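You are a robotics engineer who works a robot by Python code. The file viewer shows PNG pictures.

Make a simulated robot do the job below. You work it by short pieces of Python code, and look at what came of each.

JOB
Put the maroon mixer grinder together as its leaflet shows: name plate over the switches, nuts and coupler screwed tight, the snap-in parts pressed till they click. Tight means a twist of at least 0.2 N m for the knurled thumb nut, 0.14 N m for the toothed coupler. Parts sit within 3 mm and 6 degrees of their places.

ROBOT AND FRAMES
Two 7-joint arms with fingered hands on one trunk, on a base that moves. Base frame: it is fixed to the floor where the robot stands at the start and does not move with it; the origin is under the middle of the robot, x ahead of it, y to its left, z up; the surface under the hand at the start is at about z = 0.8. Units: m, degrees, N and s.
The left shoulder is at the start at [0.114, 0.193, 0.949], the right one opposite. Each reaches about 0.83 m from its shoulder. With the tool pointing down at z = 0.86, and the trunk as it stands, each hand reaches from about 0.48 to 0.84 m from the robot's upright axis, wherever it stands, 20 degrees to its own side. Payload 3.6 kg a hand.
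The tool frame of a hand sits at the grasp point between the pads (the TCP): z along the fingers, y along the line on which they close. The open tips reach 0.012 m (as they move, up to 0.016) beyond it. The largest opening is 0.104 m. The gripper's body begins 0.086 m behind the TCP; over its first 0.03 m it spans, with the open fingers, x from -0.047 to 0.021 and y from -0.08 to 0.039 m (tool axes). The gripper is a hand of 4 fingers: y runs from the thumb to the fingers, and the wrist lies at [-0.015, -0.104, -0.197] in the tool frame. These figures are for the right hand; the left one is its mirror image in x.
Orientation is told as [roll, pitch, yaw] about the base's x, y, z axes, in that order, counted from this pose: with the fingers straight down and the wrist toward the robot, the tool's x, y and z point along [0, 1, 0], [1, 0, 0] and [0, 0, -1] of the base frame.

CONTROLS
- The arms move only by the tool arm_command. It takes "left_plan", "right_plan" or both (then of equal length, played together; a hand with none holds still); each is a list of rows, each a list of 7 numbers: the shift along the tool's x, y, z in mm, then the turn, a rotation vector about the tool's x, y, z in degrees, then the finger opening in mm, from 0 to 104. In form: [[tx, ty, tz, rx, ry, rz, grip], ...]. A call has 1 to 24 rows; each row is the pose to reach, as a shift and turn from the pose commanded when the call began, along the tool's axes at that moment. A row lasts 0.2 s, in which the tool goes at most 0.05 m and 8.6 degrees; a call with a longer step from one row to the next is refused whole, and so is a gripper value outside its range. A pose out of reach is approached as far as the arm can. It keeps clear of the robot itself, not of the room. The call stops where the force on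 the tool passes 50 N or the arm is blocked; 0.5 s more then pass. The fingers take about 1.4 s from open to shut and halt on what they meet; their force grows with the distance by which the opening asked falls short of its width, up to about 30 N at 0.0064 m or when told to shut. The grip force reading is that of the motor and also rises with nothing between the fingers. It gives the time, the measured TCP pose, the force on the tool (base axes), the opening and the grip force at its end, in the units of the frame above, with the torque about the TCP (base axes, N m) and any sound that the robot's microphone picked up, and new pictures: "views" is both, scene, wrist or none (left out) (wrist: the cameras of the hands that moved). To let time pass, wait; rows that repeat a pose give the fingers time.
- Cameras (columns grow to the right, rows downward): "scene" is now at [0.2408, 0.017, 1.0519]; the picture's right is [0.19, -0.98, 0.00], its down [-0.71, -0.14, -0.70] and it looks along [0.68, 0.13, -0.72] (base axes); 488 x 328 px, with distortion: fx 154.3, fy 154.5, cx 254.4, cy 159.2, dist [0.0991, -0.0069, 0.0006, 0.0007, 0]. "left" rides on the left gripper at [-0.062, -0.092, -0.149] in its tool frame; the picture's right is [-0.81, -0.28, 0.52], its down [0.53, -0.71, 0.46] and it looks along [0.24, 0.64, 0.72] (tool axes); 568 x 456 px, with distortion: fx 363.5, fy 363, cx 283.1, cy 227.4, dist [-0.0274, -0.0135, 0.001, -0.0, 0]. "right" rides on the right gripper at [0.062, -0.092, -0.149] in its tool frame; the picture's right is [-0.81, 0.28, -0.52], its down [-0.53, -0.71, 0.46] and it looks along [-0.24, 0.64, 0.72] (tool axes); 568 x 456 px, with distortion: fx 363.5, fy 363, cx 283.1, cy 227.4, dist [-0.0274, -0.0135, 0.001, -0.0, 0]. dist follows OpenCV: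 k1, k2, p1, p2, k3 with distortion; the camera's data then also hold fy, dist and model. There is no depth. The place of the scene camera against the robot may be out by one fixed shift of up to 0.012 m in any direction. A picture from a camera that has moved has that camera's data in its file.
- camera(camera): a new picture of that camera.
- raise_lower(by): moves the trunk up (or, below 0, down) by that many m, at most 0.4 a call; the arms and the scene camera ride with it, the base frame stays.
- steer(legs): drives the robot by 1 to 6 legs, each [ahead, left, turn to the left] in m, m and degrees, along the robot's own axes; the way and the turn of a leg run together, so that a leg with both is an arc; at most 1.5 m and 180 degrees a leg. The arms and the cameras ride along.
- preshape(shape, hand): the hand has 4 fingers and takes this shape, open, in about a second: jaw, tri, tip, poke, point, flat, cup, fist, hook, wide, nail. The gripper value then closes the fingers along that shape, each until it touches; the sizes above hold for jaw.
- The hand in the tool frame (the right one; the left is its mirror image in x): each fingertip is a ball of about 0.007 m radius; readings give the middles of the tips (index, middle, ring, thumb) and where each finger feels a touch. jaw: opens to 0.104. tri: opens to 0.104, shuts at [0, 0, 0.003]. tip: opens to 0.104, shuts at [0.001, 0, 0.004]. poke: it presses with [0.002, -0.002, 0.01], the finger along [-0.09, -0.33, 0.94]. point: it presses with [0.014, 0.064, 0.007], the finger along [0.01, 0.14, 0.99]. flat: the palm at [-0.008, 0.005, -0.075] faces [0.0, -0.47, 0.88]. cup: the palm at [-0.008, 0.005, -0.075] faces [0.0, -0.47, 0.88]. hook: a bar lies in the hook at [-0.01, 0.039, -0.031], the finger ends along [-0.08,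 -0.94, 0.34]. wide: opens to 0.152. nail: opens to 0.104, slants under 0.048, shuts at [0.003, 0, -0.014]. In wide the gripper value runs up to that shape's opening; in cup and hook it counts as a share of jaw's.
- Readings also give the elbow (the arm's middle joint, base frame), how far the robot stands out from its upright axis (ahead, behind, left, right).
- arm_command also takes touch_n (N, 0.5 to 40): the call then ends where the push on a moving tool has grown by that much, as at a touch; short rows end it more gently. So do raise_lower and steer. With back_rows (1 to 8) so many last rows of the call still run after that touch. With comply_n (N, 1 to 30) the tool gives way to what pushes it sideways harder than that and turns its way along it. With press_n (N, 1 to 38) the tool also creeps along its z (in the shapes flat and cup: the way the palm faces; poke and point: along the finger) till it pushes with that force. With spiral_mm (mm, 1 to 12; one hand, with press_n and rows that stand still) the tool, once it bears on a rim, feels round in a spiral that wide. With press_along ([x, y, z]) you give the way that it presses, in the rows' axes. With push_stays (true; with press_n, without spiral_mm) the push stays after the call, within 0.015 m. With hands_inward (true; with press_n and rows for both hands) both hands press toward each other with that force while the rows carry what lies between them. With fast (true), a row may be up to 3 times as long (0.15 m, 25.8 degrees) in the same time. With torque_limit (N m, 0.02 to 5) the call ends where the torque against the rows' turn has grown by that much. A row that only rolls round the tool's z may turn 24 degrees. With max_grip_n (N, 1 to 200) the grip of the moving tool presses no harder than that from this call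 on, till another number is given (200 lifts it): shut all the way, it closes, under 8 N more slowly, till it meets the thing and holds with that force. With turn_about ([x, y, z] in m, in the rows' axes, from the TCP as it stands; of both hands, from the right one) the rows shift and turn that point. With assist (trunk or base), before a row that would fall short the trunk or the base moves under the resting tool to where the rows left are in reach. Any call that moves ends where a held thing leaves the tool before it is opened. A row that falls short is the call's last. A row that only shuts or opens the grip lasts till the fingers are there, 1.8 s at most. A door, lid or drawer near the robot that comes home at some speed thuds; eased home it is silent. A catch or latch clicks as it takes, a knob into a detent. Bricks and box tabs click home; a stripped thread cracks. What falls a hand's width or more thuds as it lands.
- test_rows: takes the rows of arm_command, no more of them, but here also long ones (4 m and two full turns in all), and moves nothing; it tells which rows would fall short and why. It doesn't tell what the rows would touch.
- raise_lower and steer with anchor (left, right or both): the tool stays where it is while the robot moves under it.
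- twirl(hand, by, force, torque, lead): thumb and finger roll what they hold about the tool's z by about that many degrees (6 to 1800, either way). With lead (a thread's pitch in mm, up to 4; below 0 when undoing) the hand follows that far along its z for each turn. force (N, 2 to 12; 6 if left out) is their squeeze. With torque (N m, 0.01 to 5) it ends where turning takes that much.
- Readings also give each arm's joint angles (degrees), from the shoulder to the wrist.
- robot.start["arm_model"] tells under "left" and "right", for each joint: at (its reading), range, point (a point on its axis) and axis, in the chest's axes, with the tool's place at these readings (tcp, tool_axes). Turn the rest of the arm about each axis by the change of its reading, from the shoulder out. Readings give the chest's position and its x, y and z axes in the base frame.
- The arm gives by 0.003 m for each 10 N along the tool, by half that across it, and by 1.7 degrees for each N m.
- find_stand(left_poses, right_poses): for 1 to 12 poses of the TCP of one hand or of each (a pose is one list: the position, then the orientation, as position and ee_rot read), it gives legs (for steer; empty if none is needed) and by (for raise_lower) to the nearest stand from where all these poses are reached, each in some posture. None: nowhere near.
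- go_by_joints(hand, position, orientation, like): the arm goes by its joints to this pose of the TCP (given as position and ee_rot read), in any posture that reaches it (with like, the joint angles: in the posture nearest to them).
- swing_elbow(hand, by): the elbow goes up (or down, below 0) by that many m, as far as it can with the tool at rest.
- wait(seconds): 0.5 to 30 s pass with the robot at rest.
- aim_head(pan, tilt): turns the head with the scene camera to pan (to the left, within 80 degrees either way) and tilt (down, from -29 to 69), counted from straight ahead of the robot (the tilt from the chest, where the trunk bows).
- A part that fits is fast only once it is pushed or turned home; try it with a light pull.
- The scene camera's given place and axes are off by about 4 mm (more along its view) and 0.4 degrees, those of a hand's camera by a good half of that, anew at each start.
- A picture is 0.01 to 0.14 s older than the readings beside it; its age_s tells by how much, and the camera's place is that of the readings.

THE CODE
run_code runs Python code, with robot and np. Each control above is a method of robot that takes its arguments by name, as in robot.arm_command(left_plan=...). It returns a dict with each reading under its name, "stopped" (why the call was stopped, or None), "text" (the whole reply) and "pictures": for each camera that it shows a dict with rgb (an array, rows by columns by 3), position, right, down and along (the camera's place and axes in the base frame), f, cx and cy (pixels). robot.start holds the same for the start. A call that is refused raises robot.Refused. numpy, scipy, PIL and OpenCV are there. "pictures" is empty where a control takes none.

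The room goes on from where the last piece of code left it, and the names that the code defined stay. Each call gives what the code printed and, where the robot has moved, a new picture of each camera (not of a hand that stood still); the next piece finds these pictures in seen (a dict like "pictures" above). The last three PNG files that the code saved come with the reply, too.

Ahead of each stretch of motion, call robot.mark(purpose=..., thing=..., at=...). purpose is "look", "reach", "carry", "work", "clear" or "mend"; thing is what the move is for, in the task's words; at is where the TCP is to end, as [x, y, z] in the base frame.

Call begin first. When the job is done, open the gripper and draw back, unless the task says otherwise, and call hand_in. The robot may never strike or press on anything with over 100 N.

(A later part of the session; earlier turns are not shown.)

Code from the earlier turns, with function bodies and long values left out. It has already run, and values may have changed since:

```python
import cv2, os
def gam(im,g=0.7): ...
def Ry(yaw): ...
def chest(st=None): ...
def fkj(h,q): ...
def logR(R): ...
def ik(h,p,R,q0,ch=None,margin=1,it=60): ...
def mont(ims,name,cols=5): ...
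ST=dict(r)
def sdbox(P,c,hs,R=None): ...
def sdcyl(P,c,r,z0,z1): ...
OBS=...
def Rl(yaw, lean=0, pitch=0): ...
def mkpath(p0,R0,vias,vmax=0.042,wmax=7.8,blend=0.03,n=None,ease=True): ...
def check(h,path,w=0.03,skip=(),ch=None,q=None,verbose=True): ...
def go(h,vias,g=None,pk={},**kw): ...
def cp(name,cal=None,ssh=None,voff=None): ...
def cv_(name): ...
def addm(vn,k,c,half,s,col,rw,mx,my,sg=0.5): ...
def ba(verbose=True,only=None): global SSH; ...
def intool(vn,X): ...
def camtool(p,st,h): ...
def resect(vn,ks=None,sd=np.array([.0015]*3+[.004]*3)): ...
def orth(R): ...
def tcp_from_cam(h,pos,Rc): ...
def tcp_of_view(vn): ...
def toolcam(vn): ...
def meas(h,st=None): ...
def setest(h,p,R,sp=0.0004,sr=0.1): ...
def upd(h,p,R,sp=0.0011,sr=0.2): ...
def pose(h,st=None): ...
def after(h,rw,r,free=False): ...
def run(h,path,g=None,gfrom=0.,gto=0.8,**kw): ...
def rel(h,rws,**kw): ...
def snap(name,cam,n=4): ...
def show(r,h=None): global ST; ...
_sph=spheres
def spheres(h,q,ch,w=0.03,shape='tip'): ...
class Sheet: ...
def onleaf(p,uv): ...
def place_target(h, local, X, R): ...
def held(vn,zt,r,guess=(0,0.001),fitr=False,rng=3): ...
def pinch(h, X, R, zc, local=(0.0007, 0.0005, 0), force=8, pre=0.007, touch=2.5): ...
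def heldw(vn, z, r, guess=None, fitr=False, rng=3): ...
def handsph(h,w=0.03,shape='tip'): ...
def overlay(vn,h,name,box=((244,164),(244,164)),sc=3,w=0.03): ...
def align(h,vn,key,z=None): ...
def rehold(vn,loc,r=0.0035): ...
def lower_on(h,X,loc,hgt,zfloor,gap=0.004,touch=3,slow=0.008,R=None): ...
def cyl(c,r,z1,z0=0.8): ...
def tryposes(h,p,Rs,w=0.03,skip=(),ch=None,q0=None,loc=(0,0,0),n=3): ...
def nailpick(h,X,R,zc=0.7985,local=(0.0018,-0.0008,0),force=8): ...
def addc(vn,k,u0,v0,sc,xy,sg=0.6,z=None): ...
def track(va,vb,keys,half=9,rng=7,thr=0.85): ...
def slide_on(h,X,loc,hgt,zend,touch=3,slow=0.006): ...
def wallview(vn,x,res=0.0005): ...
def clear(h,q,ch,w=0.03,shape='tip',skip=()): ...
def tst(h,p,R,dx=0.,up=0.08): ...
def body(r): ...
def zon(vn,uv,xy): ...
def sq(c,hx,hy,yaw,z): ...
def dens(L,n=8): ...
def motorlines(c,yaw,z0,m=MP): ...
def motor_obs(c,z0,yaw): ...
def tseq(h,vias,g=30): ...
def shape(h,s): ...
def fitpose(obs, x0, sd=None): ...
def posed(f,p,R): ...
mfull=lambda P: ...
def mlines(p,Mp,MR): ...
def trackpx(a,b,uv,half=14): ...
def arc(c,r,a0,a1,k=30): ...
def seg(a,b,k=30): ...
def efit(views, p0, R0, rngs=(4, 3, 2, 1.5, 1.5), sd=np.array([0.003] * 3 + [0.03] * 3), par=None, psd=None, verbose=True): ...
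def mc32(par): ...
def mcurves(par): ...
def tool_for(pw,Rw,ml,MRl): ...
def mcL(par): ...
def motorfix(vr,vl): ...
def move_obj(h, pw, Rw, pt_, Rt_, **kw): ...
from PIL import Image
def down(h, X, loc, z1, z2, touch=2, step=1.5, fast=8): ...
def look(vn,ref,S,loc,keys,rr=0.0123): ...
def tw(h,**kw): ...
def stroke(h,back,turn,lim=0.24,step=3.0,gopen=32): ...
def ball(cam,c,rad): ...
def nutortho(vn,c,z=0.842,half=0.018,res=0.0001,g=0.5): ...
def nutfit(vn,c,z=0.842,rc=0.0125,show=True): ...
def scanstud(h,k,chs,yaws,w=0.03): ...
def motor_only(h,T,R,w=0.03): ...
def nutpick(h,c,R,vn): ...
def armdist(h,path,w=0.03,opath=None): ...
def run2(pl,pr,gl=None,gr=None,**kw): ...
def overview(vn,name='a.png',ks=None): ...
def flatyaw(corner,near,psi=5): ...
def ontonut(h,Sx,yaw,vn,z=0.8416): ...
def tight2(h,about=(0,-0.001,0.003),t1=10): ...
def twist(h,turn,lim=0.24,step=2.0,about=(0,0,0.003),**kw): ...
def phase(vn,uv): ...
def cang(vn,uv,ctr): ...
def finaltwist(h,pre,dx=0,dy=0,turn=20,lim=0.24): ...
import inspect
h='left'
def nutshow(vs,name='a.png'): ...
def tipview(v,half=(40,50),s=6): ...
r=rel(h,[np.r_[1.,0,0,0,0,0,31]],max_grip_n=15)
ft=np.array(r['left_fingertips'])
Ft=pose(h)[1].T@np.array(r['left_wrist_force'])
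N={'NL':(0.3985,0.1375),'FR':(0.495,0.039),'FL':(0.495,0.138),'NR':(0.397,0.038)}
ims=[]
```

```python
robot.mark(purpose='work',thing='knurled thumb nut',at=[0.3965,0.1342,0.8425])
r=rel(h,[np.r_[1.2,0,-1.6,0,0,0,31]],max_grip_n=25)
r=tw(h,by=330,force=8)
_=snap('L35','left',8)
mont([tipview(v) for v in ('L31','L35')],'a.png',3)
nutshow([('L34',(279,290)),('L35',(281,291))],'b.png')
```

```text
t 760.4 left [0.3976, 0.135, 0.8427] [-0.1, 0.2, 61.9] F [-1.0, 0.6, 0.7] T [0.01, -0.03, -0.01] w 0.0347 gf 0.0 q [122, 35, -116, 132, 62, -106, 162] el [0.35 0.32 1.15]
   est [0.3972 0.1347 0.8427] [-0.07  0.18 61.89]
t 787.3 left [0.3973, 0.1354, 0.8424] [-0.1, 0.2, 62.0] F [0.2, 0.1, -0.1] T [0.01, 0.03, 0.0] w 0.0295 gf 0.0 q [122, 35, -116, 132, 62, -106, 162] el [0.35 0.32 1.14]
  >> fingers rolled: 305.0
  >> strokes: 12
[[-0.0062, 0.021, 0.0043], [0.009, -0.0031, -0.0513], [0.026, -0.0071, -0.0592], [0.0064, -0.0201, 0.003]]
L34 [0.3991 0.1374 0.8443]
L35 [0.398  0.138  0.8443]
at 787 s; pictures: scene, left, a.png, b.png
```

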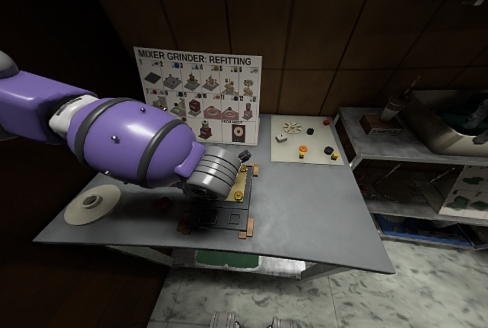

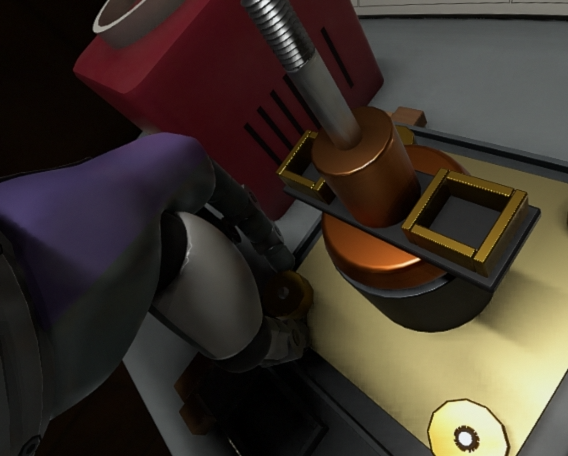

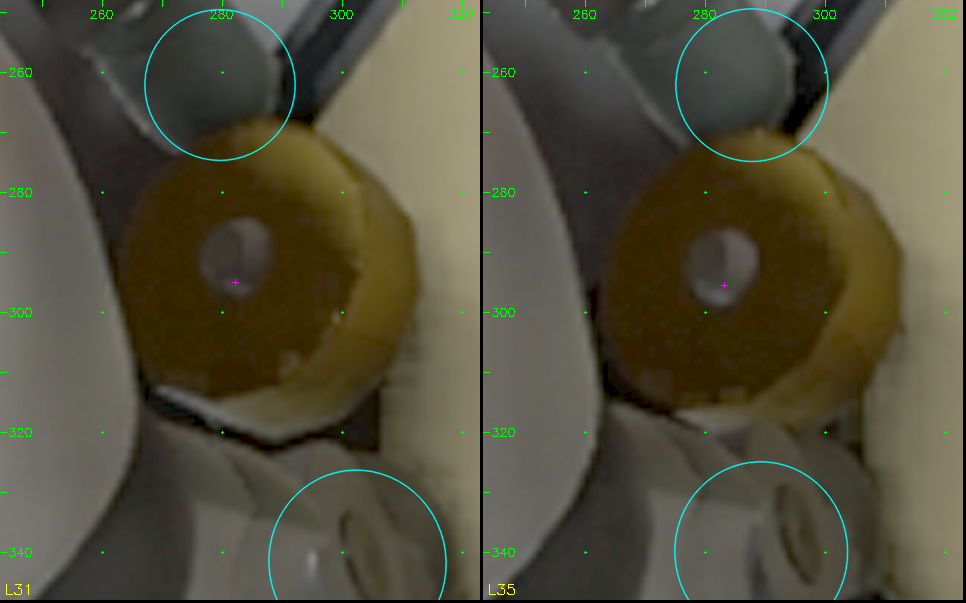

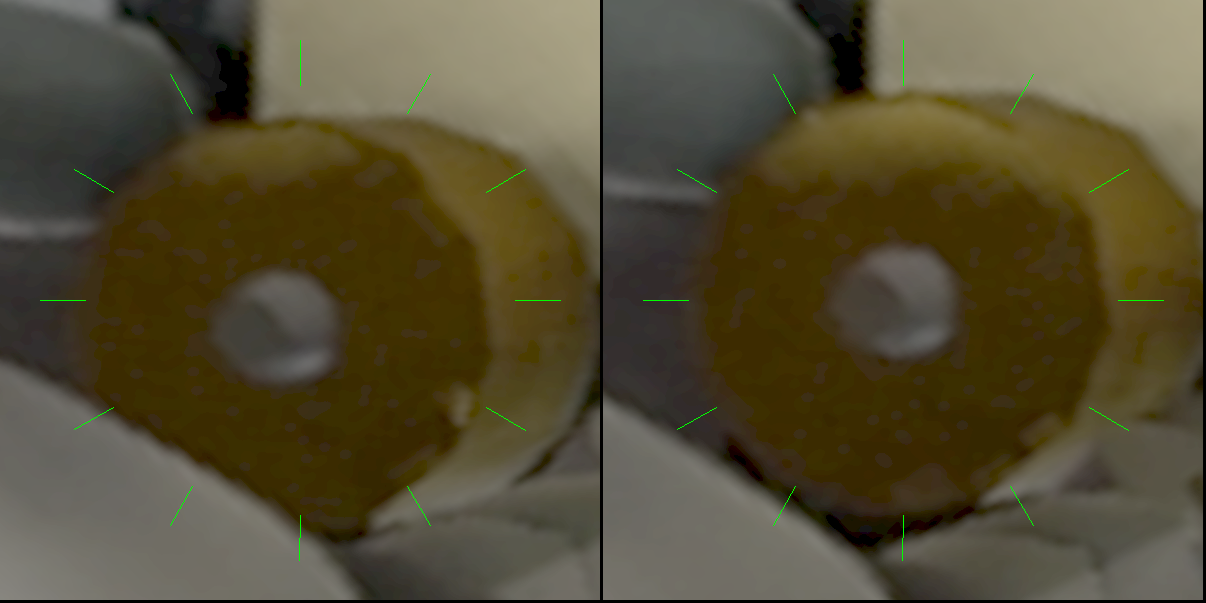

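```python
p,R=pose(h)
r=rel(h,[np.r_[-0.8,0,0.6,0,0,3,35]],max_grip_n=14)
print(np.array(r['left_fingertips'])[[0,3]])
r=rel(h,[np.r_[0,0,0,0,0,0,0]],max_grip_n=13)
ft=np.array(r['left_fingertips']);print(ft[[0,3]]);Ft=pose(h)[1].T@np.array(r['left_wrist_force']);print('Ftool',Ft.round(1))
if abs(Ft[0])<4.5 and abs(ft[3,0])<0.003:
    r=twist(h,16,0.26,step=8,max_grip_n=18)
    print('Ftool',(pose(h)[1].T@np.array(r['left_wrist_force'])).round(1))
_=snap('L36','left',8)
mont([tipview(v) for v in ('L35','L36')],'a.png',3)
nutshow([('L35',(281,291)),('L36',(283,291))],'b.png')
```

```text
t 788.0 left [0.3971, 0.1341, 0.8416] [0.1, 0.2, 59.2] F [-0.1, -0.4, -0.5] T [-0.03, 0.03, 0.0] w 0.0354 gf 0.0 q [122, 35, -117, 133, 60, -105, 160] el [0.35 0.32 1.14]
   est [0.3974 0.1346 0.8416] [-0.03  0.17 59.06]
[[ 0.0001  0.0253  0.0036]
 [ 0.     -0.0257  0.0029]]
t 789.5 left [0.397, 0.1345, 0.8419] [0.0, 0.2, 59.3] F [1.8, 0.6, 0.4] T [0.01, -0.03, 0.01] w 0.0201 gf 9.3 q [122, 35, -117, 133, 60, -105, 160] el [0.35 0.32 1.14]
  >> left_touch: [[0.0009, 0.0143, 0.004], -, -, [0.0005, -0.0105, 0.0025]]
   est [0.3973 0.1346 0.8417] [-0.02  0.18 59.12]
[[-0.0001  0.0179  0.0041]
 [-0.0006 -0.0169  0.0022]]
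Ftool [-1.2  1.4 -0.4]
t 790.4 left [0.3985, 0.134, 0.841] [-0.1, 0.0, 43.1] F [3.0, -0.2, 0.8] T [0.03, -0.02, 0.03] w 0.0182 gf 18.1 q [124, 38, -122, 138, 49, -99, 148] el [0.34 0.34 1.16]
  >> left_touch: [[-0.0001, 0.012, 0.0029], -, -, [-0.0013, -0.0109, 0.0029]]
   est [0.3976 0.1344 0.8415] [-0.05  0.13 43.12]
[-0.0001, 0.0142, 0.0026] [-0.0044, -0.013, 0.0018]
Ftool [-2.2  2.1 -0.8]
L35 [0.398  0.138  0.8443]
L36 [0.3997 0.1351 0.8443]
at 790 s; pictures: scene, left, a.png, b.png
```

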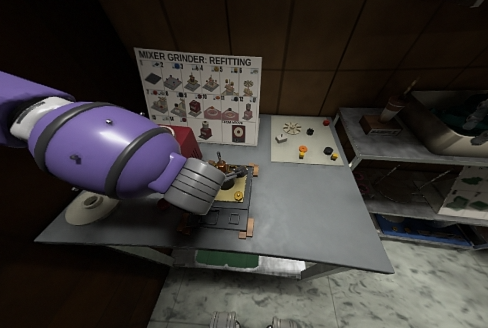

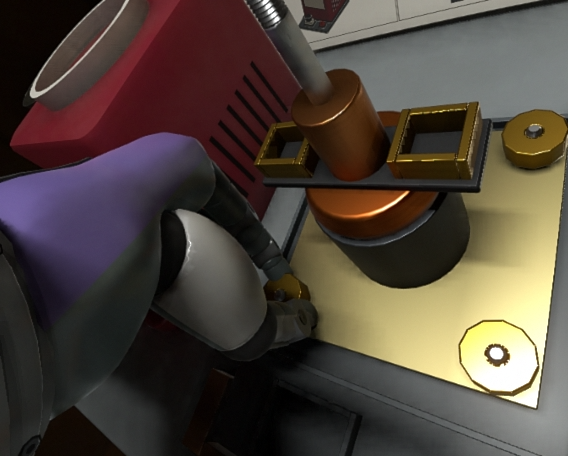

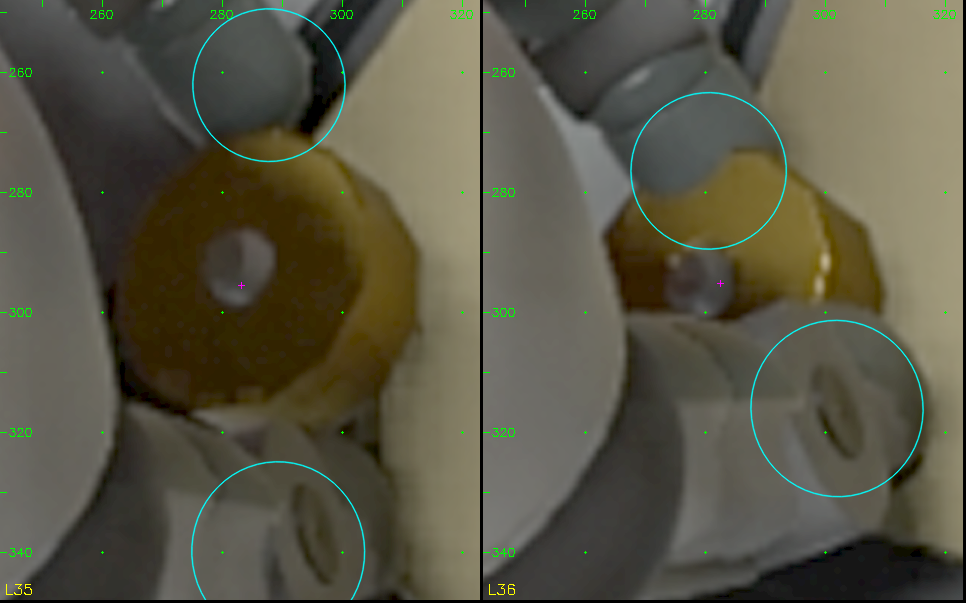

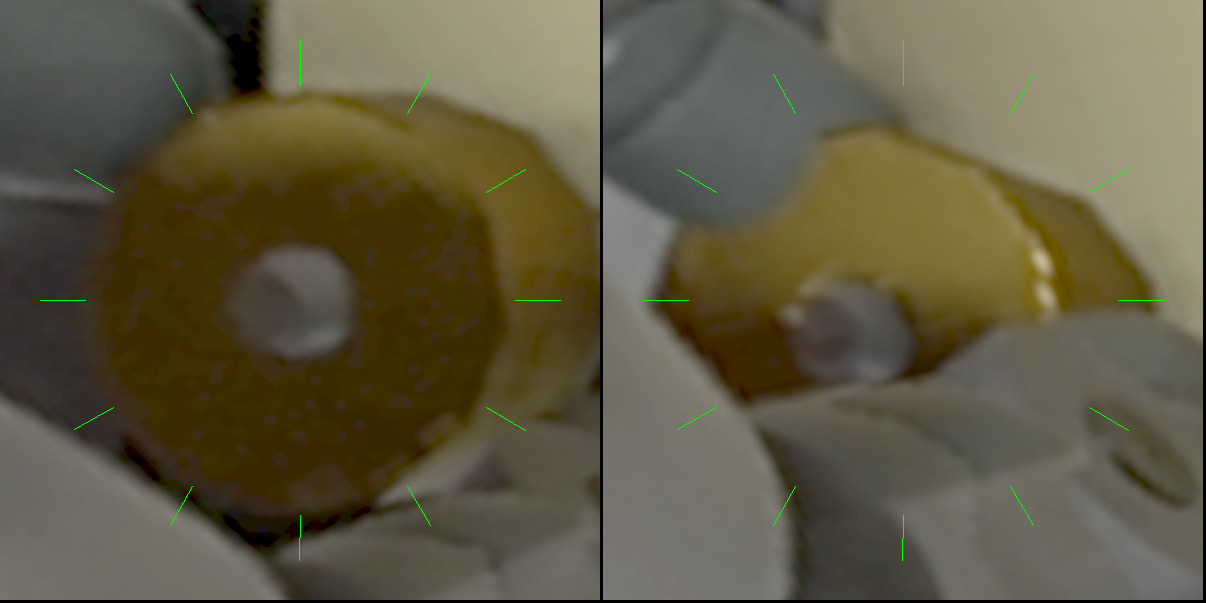

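```python
ax=pose(h)[1].T@np.array([0,0,-1.])
r=rel(h,[np.r_[2.5,0,0,ax*11,0]],torque_limit=0.28,max_grip_n=24,turn_about=[0,0,0.003])
print(np.array(r['left_fingertips'])[[0,3]]);print('Ftool',(pose(h)[1].T@np.array(r['left_wrist_force'])).round(1))
_=snap('L37','left',8)
mont([tipview(v) for v in ('L36','L37')],'a.png',3)
nutshow([('L36',(279,294)),('L37',(281,293))],'b.png')
```

```text
Traceback (most recent call last):
  File "code233", line 2, in <module>
    r=rel(h,[np.r_[2.5,0,0,ax*11,0]],torque_limit=0.28,max_grip_n=24,turn_about=[0,0,0.003])
  File "code26", line 44, in rel
    r=robot.arm_command(**{h+'_plan':[list(map(float,x)) for x in rws]},**kw);GR[h]=float(rws[-1][6]);show(r,h)
Refused: row 1 steps farther than a row can; nothing moved
at 790 s; pictures: scene
```

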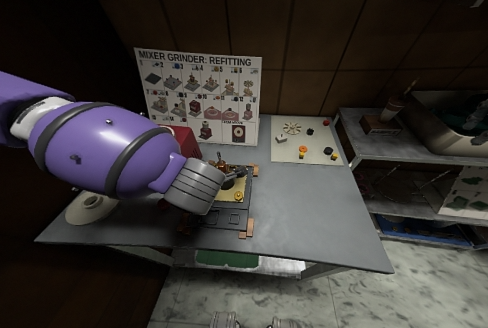

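```python
r=rel(h,[np.r_[2.5,0,0,ax*8.3,0],np.r_[2.5,0,0,ax*11,0]],torque_limit=0.28,max_grip_n=24,turn_about=[0,0,0.003])
print(np.array(r['left_fingertips'])[[0,3]]);print('Ftool',(pose(h)[1].T@np.array(r['left_wrist_force'])).round(1))
_=snap('L37','left',8)
mont([tipview(v) for v in ('L36','L37')],'a.png',3)
nutshow([('L36',(279,294)),('L37',(281,293))],'b.png')
```

```text
t 791.3 left [0.3984, 0.134, 0.841] [-0.3, 0.1, 32.1] F [4.8, -3.8, -0.2] T [0.04, -0.03, 0.07] w 0.0154 gf 23.9 q [126, 42, -126, 141, 42, -94, 139] el [0.33 0.35 1.16]
  >> left_touch: [[-0.0012, 0.0124, 0.0029], -, -, [-0.0048, -0.0091, 0.0016]]
   est [0.3964 0.1359 0.8414] [-0.12  0.1  32.1 ]
[[-0.0012  0.0143  0.0037]
 [-0.0074 -0.0109  0.0023]]
Ftool [-5.8  2.   0.2]
L36 [0.3977 0.1368 0.8443]
L37 [0.3978 0.1368 0.8443]
at 791 s; pictures: scene, left, a.png, b.png
```

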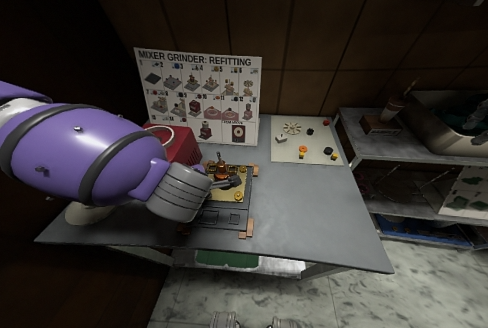

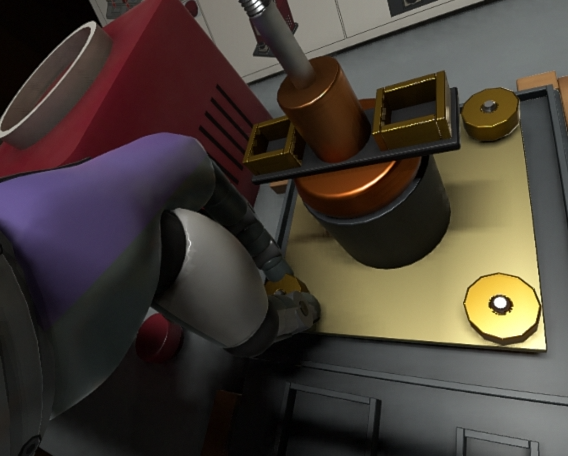

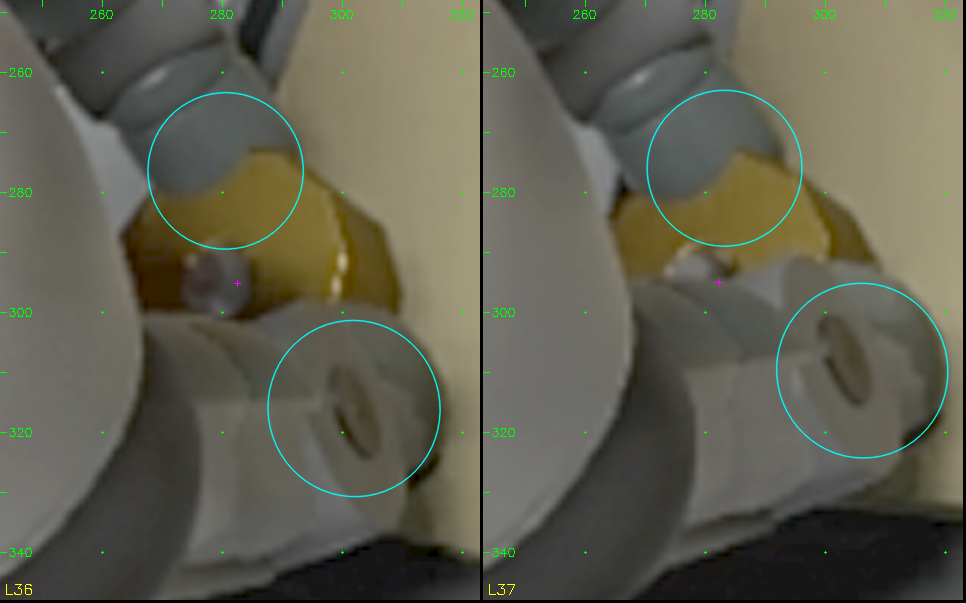

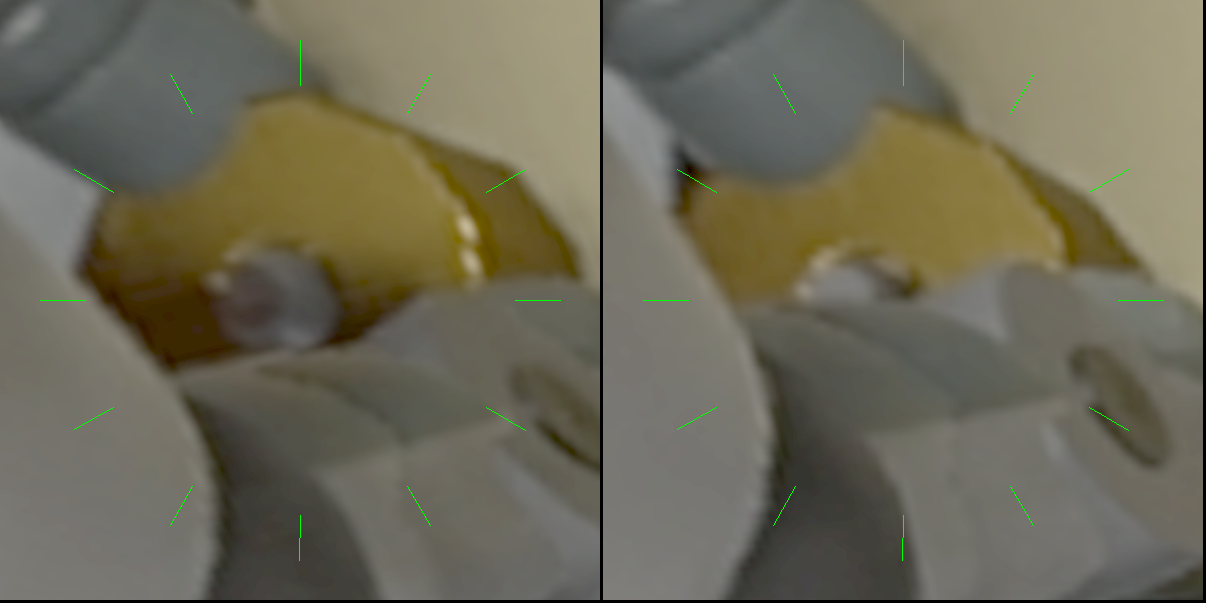

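```python
r=rel(h,[np.r_[-1.5,0,0,0,0,0,33]],max_grip_n=15)
setest(h,*meas(h),0.0008,0.15)
r=go(h,[(np.array([0.3968,0.1352,0.8416]),Ry(66))],33,pk=dict(wmax=8.4))
_=snap('L38','left',8)
mont([tipview(v) for v in ('L35','L38')],'a.png',3)
nutshow([('L35',(281,291)),('L38',(281,291))],'b.png')
```

```text
t 792.0 left [0.3979, 0.1342, 0.842] [0.0, 0.2, 32.1] F [0.2, 0.1, 0.9] T [0.01, -0.01, 0.03] w 0.0202 gf 0.1 q [126, 42, -126, 141, 42, -94, 139] el [0.33 0.35 1.16]
  >> left_touch: [[-0.0002, 0.0135, 0.0038], -, -, [-0.004, -0.01, 0.0019]]
   est [0.3976 0.1345 0.8415] [-0.13  0.1  32.1 ]
t 794.0 left [0.3966, 0.1351, 0.84] [-0.2, 0.0, 65.8] F [-0.2, -0.2, -0.9] T [-0.02, -0.01, -0.01] w 0.0328 gf 0.0 q [120, 34, -115, 131, 64, -107, 166] el [0.35 0.32 1.14]
   est [0.3967 0.1352 0.841 ] [-0.1  0.  65.9]
L35 [0.398  0.138  0.8443]
L38 [0.3972 0.1374 0.8443]
at 794 s; pictures: scene, left, a.png, b.png
```

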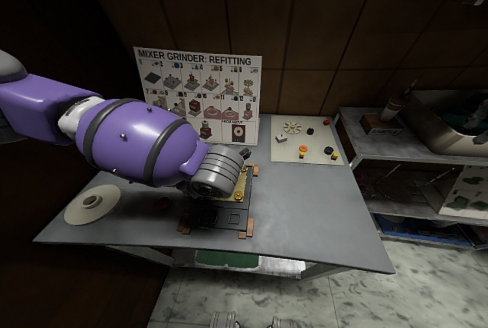

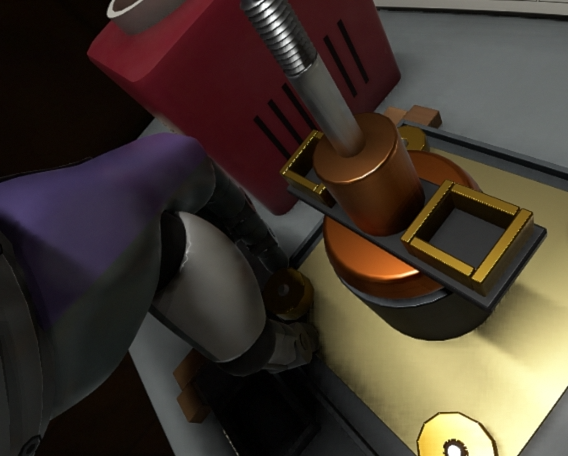

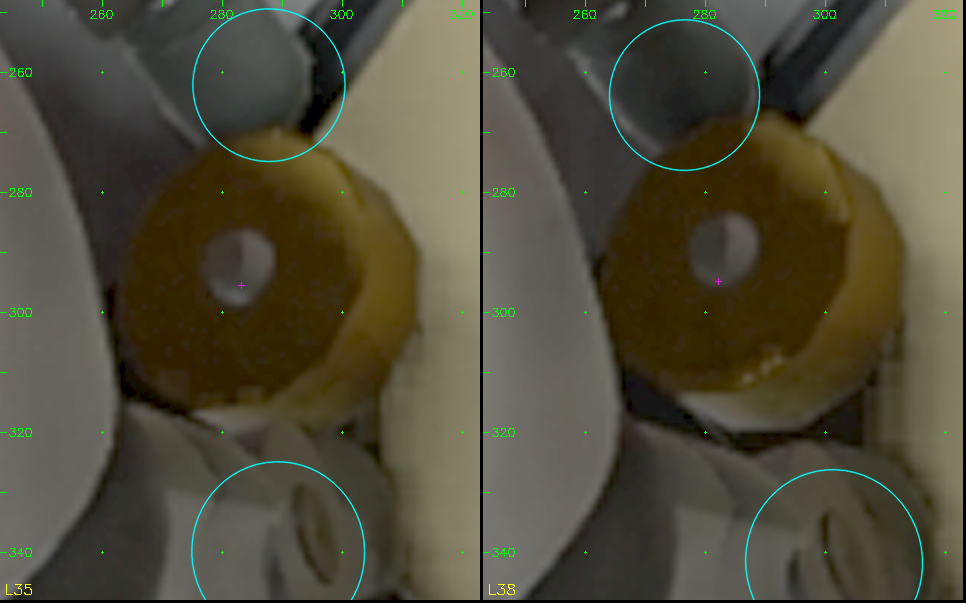

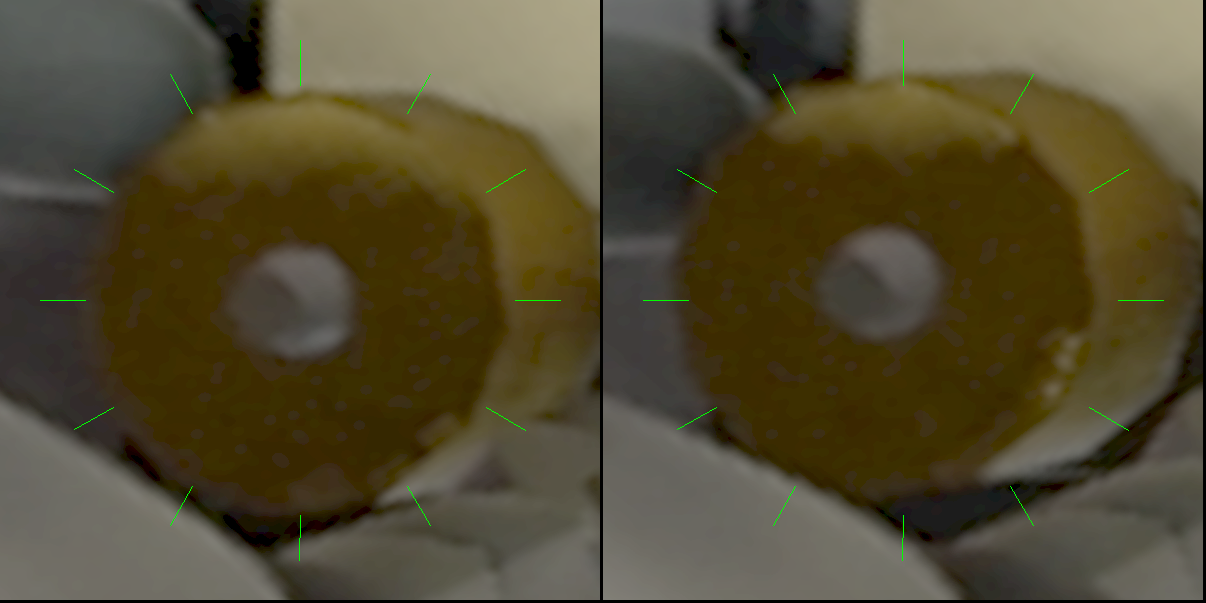

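```python
r=rel(h,[np.r_[0,0.5,-1.0,0,0,0,30]],max_grip_n=13)
r=rel(h,[np.r_[0,0,0,0,0,0,0]],max_grip_n=13)
ft=np.array(r['left_fingertips']);print(ft[[0,3]]);Ft=pose(h)[1].T@np.array(r['left_wrist_force']);print('Ftool',Ft.round(1))
if abs(Ft[0])<4.5 and abs(ft[3,0])<0.003:
    r=twist(h,22,0.27,step=7.4,about=(0,0.007,0.003),max_grip_n=16)
    print('Ftool',(pose(h)[1].T@np.array(r['left_wrist_force'])).round(1))
_=snap('L39','left',8)
mont([tipview(v) for v in ('L38','L39')],'a.png',3)
nutshow([('L38',(281,291)),('L39',(283,291))],'b.png')
```

```text
t 794.6 left [0.3964, 0.136, 0.8427] [-0.2, -0.1, 65.9] F [0.2, 0.3, -0.5] T [-0.01, -0.02, -0.03] w 0.0296 gf 0.1 q [121, 34, -115, 131, 64, -107, 166] el [0.36 0.32 1.14]
  >> left_touch: [[-0.0017, 0.0131, 0.0031], -, -, -]
   est [0.3963 0.1358 0.8423] [-0.14 -0.04 65.93]
t 795.9 left [0.3962, 0.1358, 0.8425] [-0.2, 0.0, 65.9] F [-0.3, -0.5, 0.3] T [0.01, 0.01, 0.07] w 0.0221 gf 12.9 q [121, 34, -115, 131, 64, -107, 166] el [0.35 0.32 1.14]
  >> left_touch: [[-0.0009, 0.013, 0.004], -, -, [-0.0001, -0.0109, 0.0021]]
   est [0.3963 0.1358 0.8423] [-0.16 -0.03 65.92]
[[ 0.0001  0.0177  0.0039]
 [-0.0006 -0.0161  0.0021]]
Ftool [ 0.1 -0.6 -0.3]
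t 796.9 left [0.3946, 0.1388, 0.8415] [0.1, 0.0, 44.0] F [-3.1, 3.9, -0.5] T [0.03, -0.06, 0.09] w 0.0208 gf 16.3 q [124, 39, -122, 139, 50, -100, 149] el [0.34 0.34 1.15]
  >> left_touch: [[-0.0027, 0.0126, 0.0031], -, -, [-0.002, -0.0097, 0.0019]]
   est [0.396  0.1364 0.8422] [-0.08 -0.02 43.95]
[-0.0003, 0.0172, 0.0035] [-0.0011, -0.0153, 0.002]
Ftool [5.  0.5 0.5]
   !! pose off from the expected by [-4.1  4.4  1.2]
L38 [0.3972 0.1374 0.8443]
L39 [0.3943 0.1428 0.8443]
at 797 s; pictures: scene, left, a.png, b.png
```

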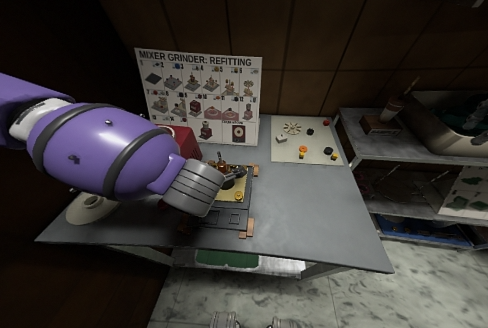

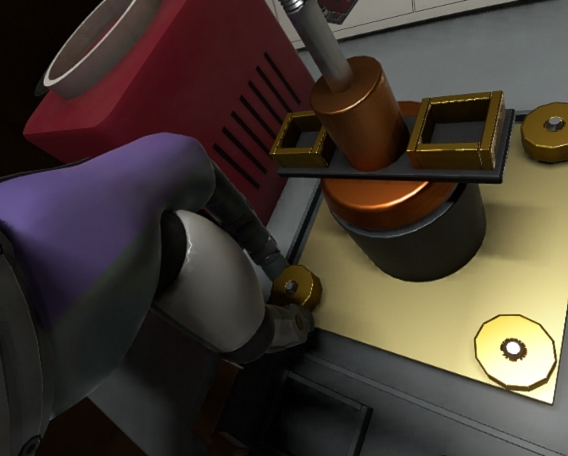

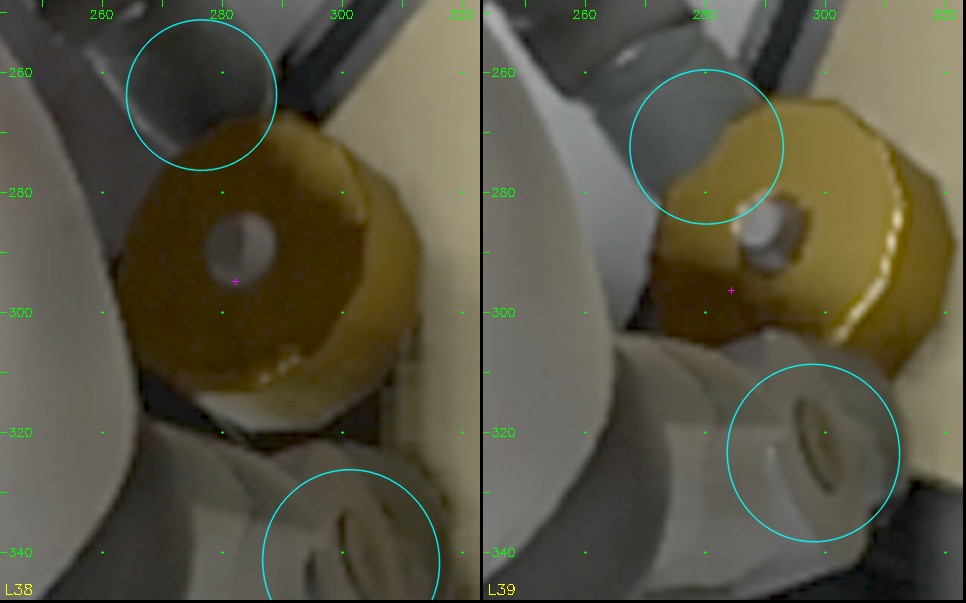

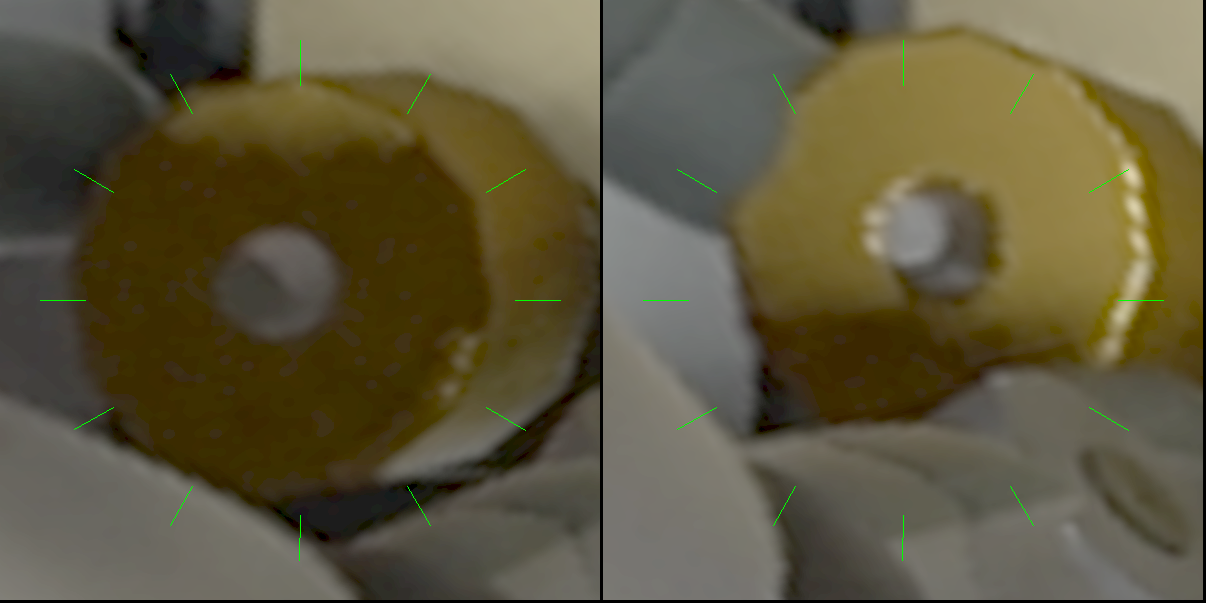

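```python
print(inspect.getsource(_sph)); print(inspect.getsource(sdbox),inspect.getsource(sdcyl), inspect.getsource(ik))
def mot2(P,c=(0.4465,0.0875),z0=0.8275):
    d=[sdcyl(P,c,0.0285,z0,z0+0.05),sdbox(P,(c[0],c[1],z0+0.063),(0.012,0.041,0.002)),
       sdbox(P,(c[0],c[1]+0.028,z0+0.07),(0.0113,0.0113,0.005)),sdbox(P,(c[0],c[1]-0.028,z0+0.07),(0.0113,0.0113,0.005)),
       sdcyl(P,c,0.0117,z0,z0+0.095),sdcyl(P,c,0.004,z0,z0+0.141),sdcyl(P,c,0.022,z0,z0+0.06)]
    return np.min(d,0)
T=np.array([0.3972,0.136,0.8415])
def scanR(T,yaws,lean=0,pitch=0,hand='right',w=0.016,ch=None):
    ch=ch or chest()
    for y in yaws:
        R=Rl(y,lean,pitch)
        q=np.array(ST[hand+'_joint angles'],float);c,C=ch;P,Rt,_,_=fkj(hand,q)
        for pp,RR in mkpath(c+C@P,C@Rt,[(T+[0,0,0.1],R),(T,R)],vmax=0.08,wmax=20,ease=False): q,ep,er=ik(hand,pp,RR,q,ch,margin=0)
        A,rr=spheres(hand,q,ch,w,'tip');d=mot2(A)-rr;dh=OBS['housing'](A)-rr
        print(y,'err %.0f %.0f'%(ep,er),'motor',[(int(i),round(float(d[i]),3)) for i in np.argsort(d)[:3]],'hous %.3f'%dh.min(),q.round(0))
scanR(T,range(-170,180,15))
print('FL ref');scanR(np.array([0.4945,0.138,0.8415]),[-26,-44]);print('FR');scanR(np.array([0.497,0.039,0.8415]),[64,30]);print('NR');scanR(np.array([0.3975,0.036,0.8415]),[-50,-100])
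print('L');scanR(T,[72,32],hand='left')
```

```text
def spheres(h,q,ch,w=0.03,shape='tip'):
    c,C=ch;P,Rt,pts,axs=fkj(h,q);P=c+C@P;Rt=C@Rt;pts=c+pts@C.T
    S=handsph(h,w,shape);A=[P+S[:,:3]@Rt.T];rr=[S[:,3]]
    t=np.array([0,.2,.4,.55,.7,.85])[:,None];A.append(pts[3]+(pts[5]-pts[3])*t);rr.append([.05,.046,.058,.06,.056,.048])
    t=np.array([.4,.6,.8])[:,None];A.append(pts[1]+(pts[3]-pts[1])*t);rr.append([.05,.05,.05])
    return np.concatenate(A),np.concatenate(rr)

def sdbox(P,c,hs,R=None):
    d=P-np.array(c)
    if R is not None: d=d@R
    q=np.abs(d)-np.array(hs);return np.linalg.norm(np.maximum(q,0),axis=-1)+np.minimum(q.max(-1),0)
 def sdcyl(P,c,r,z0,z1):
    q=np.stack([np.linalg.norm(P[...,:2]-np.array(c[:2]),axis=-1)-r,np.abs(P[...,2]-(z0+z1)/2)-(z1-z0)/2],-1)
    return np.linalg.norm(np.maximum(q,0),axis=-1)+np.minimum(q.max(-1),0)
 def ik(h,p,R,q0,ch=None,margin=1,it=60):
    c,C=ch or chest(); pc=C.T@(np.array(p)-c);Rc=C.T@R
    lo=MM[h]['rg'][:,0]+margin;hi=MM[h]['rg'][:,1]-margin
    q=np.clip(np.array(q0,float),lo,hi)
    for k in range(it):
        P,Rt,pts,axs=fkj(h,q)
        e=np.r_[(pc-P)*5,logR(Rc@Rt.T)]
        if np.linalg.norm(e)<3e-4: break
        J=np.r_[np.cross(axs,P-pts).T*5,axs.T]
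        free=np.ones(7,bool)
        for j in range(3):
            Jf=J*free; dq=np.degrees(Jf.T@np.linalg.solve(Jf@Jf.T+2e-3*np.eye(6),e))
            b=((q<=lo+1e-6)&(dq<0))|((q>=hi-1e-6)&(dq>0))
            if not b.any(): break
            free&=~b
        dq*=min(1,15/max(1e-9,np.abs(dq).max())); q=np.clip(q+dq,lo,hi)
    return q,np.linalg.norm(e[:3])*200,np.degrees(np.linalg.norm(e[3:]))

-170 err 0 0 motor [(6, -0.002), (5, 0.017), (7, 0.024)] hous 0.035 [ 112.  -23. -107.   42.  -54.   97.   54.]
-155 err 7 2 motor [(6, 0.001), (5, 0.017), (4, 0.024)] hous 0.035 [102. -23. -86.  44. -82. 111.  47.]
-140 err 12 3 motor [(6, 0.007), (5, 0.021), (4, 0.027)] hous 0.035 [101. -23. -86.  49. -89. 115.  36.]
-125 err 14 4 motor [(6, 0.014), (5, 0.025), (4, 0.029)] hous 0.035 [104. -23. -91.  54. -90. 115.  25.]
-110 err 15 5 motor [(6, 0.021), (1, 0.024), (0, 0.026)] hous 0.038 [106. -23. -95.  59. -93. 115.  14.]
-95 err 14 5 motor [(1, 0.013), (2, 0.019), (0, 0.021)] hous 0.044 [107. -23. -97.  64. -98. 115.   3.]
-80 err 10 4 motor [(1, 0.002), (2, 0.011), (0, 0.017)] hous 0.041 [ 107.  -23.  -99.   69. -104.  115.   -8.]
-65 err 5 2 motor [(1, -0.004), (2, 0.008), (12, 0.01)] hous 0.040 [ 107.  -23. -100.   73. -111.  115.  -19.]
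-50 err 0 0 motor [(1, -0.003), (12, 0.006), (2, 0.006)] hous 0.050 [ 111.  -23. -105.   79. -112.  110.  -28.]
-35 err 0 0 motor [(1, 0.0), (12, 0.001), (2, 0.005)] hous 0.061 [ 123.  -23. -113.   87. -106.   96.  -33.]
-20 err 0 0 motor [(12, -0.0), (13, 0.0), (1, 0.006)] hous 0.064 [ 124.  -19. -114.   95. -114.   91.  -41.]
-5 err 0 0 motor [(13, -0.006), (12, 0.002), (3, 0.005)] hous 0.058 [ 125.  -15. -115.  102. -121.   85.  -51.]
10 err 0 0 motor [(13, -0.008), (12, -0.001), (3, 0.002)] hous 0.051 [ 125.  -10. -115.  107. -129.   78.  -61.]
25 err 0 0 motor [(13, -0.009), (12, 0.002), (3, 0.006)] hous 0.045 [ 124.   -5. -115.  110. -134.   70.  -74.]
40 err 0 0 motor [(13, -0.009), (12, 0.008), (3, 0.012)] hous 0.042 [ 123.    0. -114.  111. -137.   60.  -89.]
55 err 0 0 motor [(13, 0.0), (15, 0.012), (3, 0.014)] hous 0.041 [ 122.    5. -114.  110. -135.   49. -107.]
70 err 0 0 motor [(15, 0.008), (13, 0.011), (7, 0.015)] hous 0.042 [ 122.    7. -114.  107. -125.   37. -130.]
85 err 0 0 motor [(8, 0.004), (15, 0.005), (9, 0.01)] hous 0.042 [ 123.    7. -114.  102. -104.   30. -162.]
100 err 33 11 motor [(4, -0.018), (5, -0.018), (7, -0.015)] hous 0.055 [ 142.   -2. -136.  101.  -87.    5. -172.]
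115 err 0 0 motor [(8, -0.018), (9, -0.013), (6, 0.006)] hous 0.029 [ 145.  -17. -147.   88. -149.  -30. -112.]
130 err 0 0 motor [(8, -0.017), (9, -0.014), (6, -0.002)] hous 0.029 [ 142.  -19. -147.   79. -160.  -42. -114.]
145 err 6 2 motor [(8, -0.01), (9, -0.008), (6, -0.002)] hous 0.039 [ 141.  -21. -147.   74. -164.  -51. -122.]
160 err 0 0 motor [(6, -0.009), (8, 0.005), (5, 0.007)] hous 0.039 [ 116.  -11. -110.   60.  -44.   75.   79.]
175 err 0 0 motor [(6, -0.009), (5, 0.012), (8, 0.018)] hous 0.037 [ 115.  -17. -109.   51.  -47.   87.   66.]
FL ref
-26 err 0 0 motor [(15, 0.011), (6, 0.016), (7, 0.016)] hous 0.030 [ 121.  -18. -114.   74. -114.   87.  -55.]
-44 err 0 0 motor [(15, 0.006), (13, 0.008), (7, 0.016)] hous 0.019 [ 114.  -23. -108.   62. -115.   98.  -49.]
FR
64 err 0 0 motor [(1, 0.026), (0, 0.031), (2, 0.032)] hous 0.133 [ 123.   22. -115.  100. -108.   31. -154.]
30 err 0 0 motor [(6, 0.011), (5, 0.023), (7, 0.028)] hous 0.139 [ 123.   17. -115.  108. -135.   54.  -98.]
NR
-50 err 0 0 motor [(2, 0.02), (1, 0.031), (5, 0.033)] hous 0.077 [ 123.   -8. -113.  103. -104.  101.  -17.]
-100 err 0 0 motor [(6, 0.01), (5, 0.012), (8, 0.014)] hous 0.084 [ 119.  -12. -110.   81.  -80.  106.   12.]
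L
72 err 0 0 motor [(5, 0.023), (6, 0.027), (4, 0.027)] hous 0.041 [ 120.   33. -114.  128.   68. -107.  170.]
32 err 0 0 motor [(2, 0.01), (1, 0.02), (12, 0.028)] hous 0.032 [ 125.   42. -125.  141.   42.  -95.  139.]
at 797 s; pictures: none, as the robot has not moved
```

```python
for ln in (-12,-7,7,12):
    print('lean',ln);scanR(T,[83,70,58,50],lean=ln)
print(handsph('right',0.016,'tip').round(3))
```

```text
lean -12
83 err 0 0 motor [(15, 0.016), (5, 0.023), (13, 0.023)] hous 0.042 [ 124.    5. -116.  110. -132.   38. -138.]
70 err 0 0 motor [(13, 0.015), (15, 0.018), (4, 0.027)] hous 0.043 [ 124.    2. -115.  111. -138.   49. -120.]
58 err 0 0 motor [(13, 0.008), (15, 0.021), (12, 0.025)] hous 0.040 [ 124.   -1. -116.  112. -139.   58. -107.]
50 err 0 0 motor [(13, 0.003), (12, 0.021), (15, 0.023)] hous 0.040 [ 125.   -4. -116.  111. -138.   64.  -99.]
lean -7
83 err 0 0 motor [(15, 0.011), (5, 0.021), (13, 0.021)] hous 0.043 [ 124.    6. -116.  107. -123.   34. -144.]
70 err 0 0 motor [(13, 0.013), (15, 0.014), (3, 0.026)] hous 0.042 [ 123.    4. -115.  110. -133.   44. -124.]
58 err 0 0 motor [(13, 0.005), (15, 0.017), (3, 0.021)] hous 0.040 [ 123.    2. -115.  111. -137.   53. -109.]
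50 err 0 0 motor [(13, -0.0), (12, 0.018), (3, 0.019)] hous 0.041 [ 124.   -1. -115.  111. -137.   59. -100.]
lean 7
83 err 0 0 motor [(8, -0.011), (9, -0.001), (15, -0.0)] hous 0.043 [ 119.    9. -111.   98.  -91.   32. -172.]
70 err 0 0 motor [(8, 0.002), (15, 0.003), (7, 0.004)] hous 0.041 [ 121.    9. -114.  104. -113.   32. -139.]
58 err 0 0 motor [(13, 0.001), (7, 0.004), (15, 0.005)] hous 0.042 [ 121.    8. -113.  108. -128.   40. -115.]
50 err 0 0 motor [(13, -0.004), (7, 0.005), (15, 0.006)] hous 0.044 [ 120.    7. -113.  110. -134.   46. -103.]
lean 12
83 err 22 6 motor [(7, -0.017), (8, -0.017), (15, -0.009)] hous 0.051 [ 123.    9. -116.   97.  -84.   27. -172.]
70 err 0 0 motor [(8, -0.007), (7, -0.004), (15, 0.0)] hous 0.041 [ 120.   10. -113.  101. -103.   29. -148.]
58 err 0 0 motor [(7, -0.004), (15, 0.001), (13, 0.002)] hous 0.043 [ 120.   10. -113.  106. -123.   35. -119.]
50 err 0 0 motor [(7, -0.003), (13, -0.001), (15, 0.001)] hous 0.045 [ 119.   10. -112.  109. -131.   41. -105.]
[[ 0.     0.015  0.004  0.007]
 [ 0.004  0.034 -0.03   0.009]
 [ 0.011  0.028 -0.075  0.012]
 [-0.036  0.026 -0.085  0.012]
 [ 0.    -0.015  0.003  0.008]
 [ 0.    -0.026 -0.025  0.011]
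 [ 0.003 -0.042 -0.07   0.018]
 [-0.012 -0.01  -0.105  0.034]
 [-0.012 -0.05  -0.135  0.035]
 [-0.015 -0.071 -0.153  0.04 ]
 [-0.015 -0.104 -0.197  0.045]
 [ 0.062 -0.092 -0.149  0.02 ]
 [-0.012  0.028 -0.04   0.011]
 [-0.034  0.028 -0.045  0.011]
 [-0.008 -0.003 -0.046  0.008]
 [-0.025 -0.007 -0.049  0.008]]
at 797 s; pictures: none, as the robot has not moved
```

```python
OBS['motor']=lambda P:mot2(P)
pL0=np.array([0.3947,0.1378,0.842]);RL0=Ry(44)
pl=mkpath(pL0,RL0,[(np.array([0.390,0.145,0.90]),Ry(46)),(np.array([0.40,0.19,1.04]),Ry(35)),(np.array([0.52,0.25,1.19]),Ry(0))],n=14)
pl=pl+[pl[-1]]*8
pr=mkpath(*pose('right'),[(np.array([0.45,-0.2,1.04]),Ry(25)),(np.array([0.375,0.05,0.99]),Rl(68,-8)),(np.array([0.388,0.136,0.93]),Rl(80,-12)),(np.array([0.3965,0.136,0.868]),Rl(82,-12))],n=22)
check('left',pl,0.034);check('right',pr,0.035)
print(armdist('right',pr,0.035,pl))
def steps(p0,R0,path):
    P=[p0]+[x[0] for x in path];Rr=[R0]+[x[1] for x in path]
    return max(np.linalg.norm(P[i+1]-P[i]) for i in range(len(path))).round(3),np.round(max(np.degrees(np.linalg.norm(logR(Rr[i].T@Rr[i+1]))) for i in range(len(path))),1)
print(steps(pL0,RL0,pl),steps(*pose('right'),pr))
```

```text
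check left 22 rows; unreach [(2, 2, 0), (3, 5, 1), (4, 5, 2), (5, 4, 1)] clear [(0.026, 'motor', 'row0', 's1'), (0.034, 'housing', 'row3', 's0'), (0.042, 'lwall', 'row9', 's16')] q [160.  63. -96. 103.  91. -86.  40.]
check right 22 rows; unreach [] clear [(0.022, 'motor', 'row21', 's4'), (0.043, 'housing', 'row20', 's13'), (0.055, 'nNR', 'row21', 's4')] q [ 126.    6. -113.  112. -128.   41. -139.]
[(np.float64(0.37), 11, 11), (np.float64(0.338), 11, 11), (np.float64(0.312), 11, 11), (np.float64(0.291), 11, 11), (np.float64(0.274), 11, 11), (np.float64(0.262), 11, 11), (np.float64(0.253), 11, 11), (np.float64(0.249), 11, 11), (np.float64(0.249), 11, 11), (np.float64(0.256), 11, 11), (np.float64(0.261), 7, 11), (np.float64(0.266), 7, 11), (np.float64(0.268), 7, 11), (np.float64(0.255), 25, 11), (np.float64(0.23), 25, 11), (np.float64(0.208), 25, 11), (np.float64(0.193), 25, 11), (np.float64(0.185), 25, 11), (np.float64(0.184), 25, 11), (np.float64(0.2), 25, 5), (np.float64(0.205), 25, 4), (np.float64(0.209), 25, 4)]
(np.float64(0.032), np.float64(5.6)) (np.float64(0.033), np.float64(6.0))
at 797 s; pictures: none, as the robot has not moved
```

```python
robot.mark(purpose='clear',thing='knurled thumb nut',at=[0.52,0.25,1.19])
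r=rel('left',[np.r_[0,0,0,0,0,0,35]],max_grip_n=15)
print(r['left_fingertips'])
setest('left',*meas('left'),0.0008,0.15)
p0,R0=pose('left')
pl=mkpath(p0,R0,[(np.array([p0[0],p0[1]+0.002,0.885]),Ry(50)),(np.array([0.42,0.18,1.04]),Ry(42)),(np.array([0.52,0.25,1.19]),Ry(0))],n=15,blend=0.02)
pl=pl+[pl[-1]]*7
check('left',pl,0.034)
assert r['left_width']>0.028
robot.mark(purpose='reach',thing='knurled thumb nut',at=[0.3965,0.136,0.868])
r=run2(pl,pr,35,35)
h='right'
_=snap('R114','right',8)
Image.fromarray(gam(cp('R114')['rgb'],0.7)).resize((1136,912),Image.BICUBIC).save('a.png')
```

```text
t 799.0 left [0.3941, 0.1391, 0.8414] [0.2, -0.1, 43.9] F [0.0, 0.1, 0.0] T [0.03, 0.0, -0.03] w 0.0374 gf 0.0 q [124, 39, -122, 139, 50, -100, 149] el [0.34 0.34 1.16]
   est [0.393  0.1399 0.8424] [ 0.04 -0.06 43.95]
[[0.0005, 0.0242, 0.0034], [0.0077, -0.0048, -0.0481], [0.0247, -0.0066, -0.0569], [-0.0001, -0.0254, 0.0025]]
check left 22 rows; unreach [] clear [(0.027, 'motor', 'row0', 's1'), (0.034, 'housing', 'row3', 's0'), (0.048, 'lwall', 'row11', 's16')] q [158.  63. -93. 103.  90. -88.  40.]
t 803.9 left [0.5186, 0.2506, 1.1911] [-0.3, -0.2, -0.3] F [0.4, 0.5, 0.4] T [0.03, 0.05, -0.04] w 0.0375 gf 0.1 q [152, 63, -85, 102, 88, -90, 39] el [0.22 0.43 1.24]
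t 803.9 right [0.3961, 0.1341, 0.8707] [-11.9, 0.1, 81.9] F [0.1, -0.2, -0.1] T [0.01, 0.03, -0.01] w 0.0353 gf 0.0 q [124, 7, -110, 112, -127, 43, -142] el [ 0.4  -0.23  1.17]
at 804 s; pictures: scene, right, left, a.png
```

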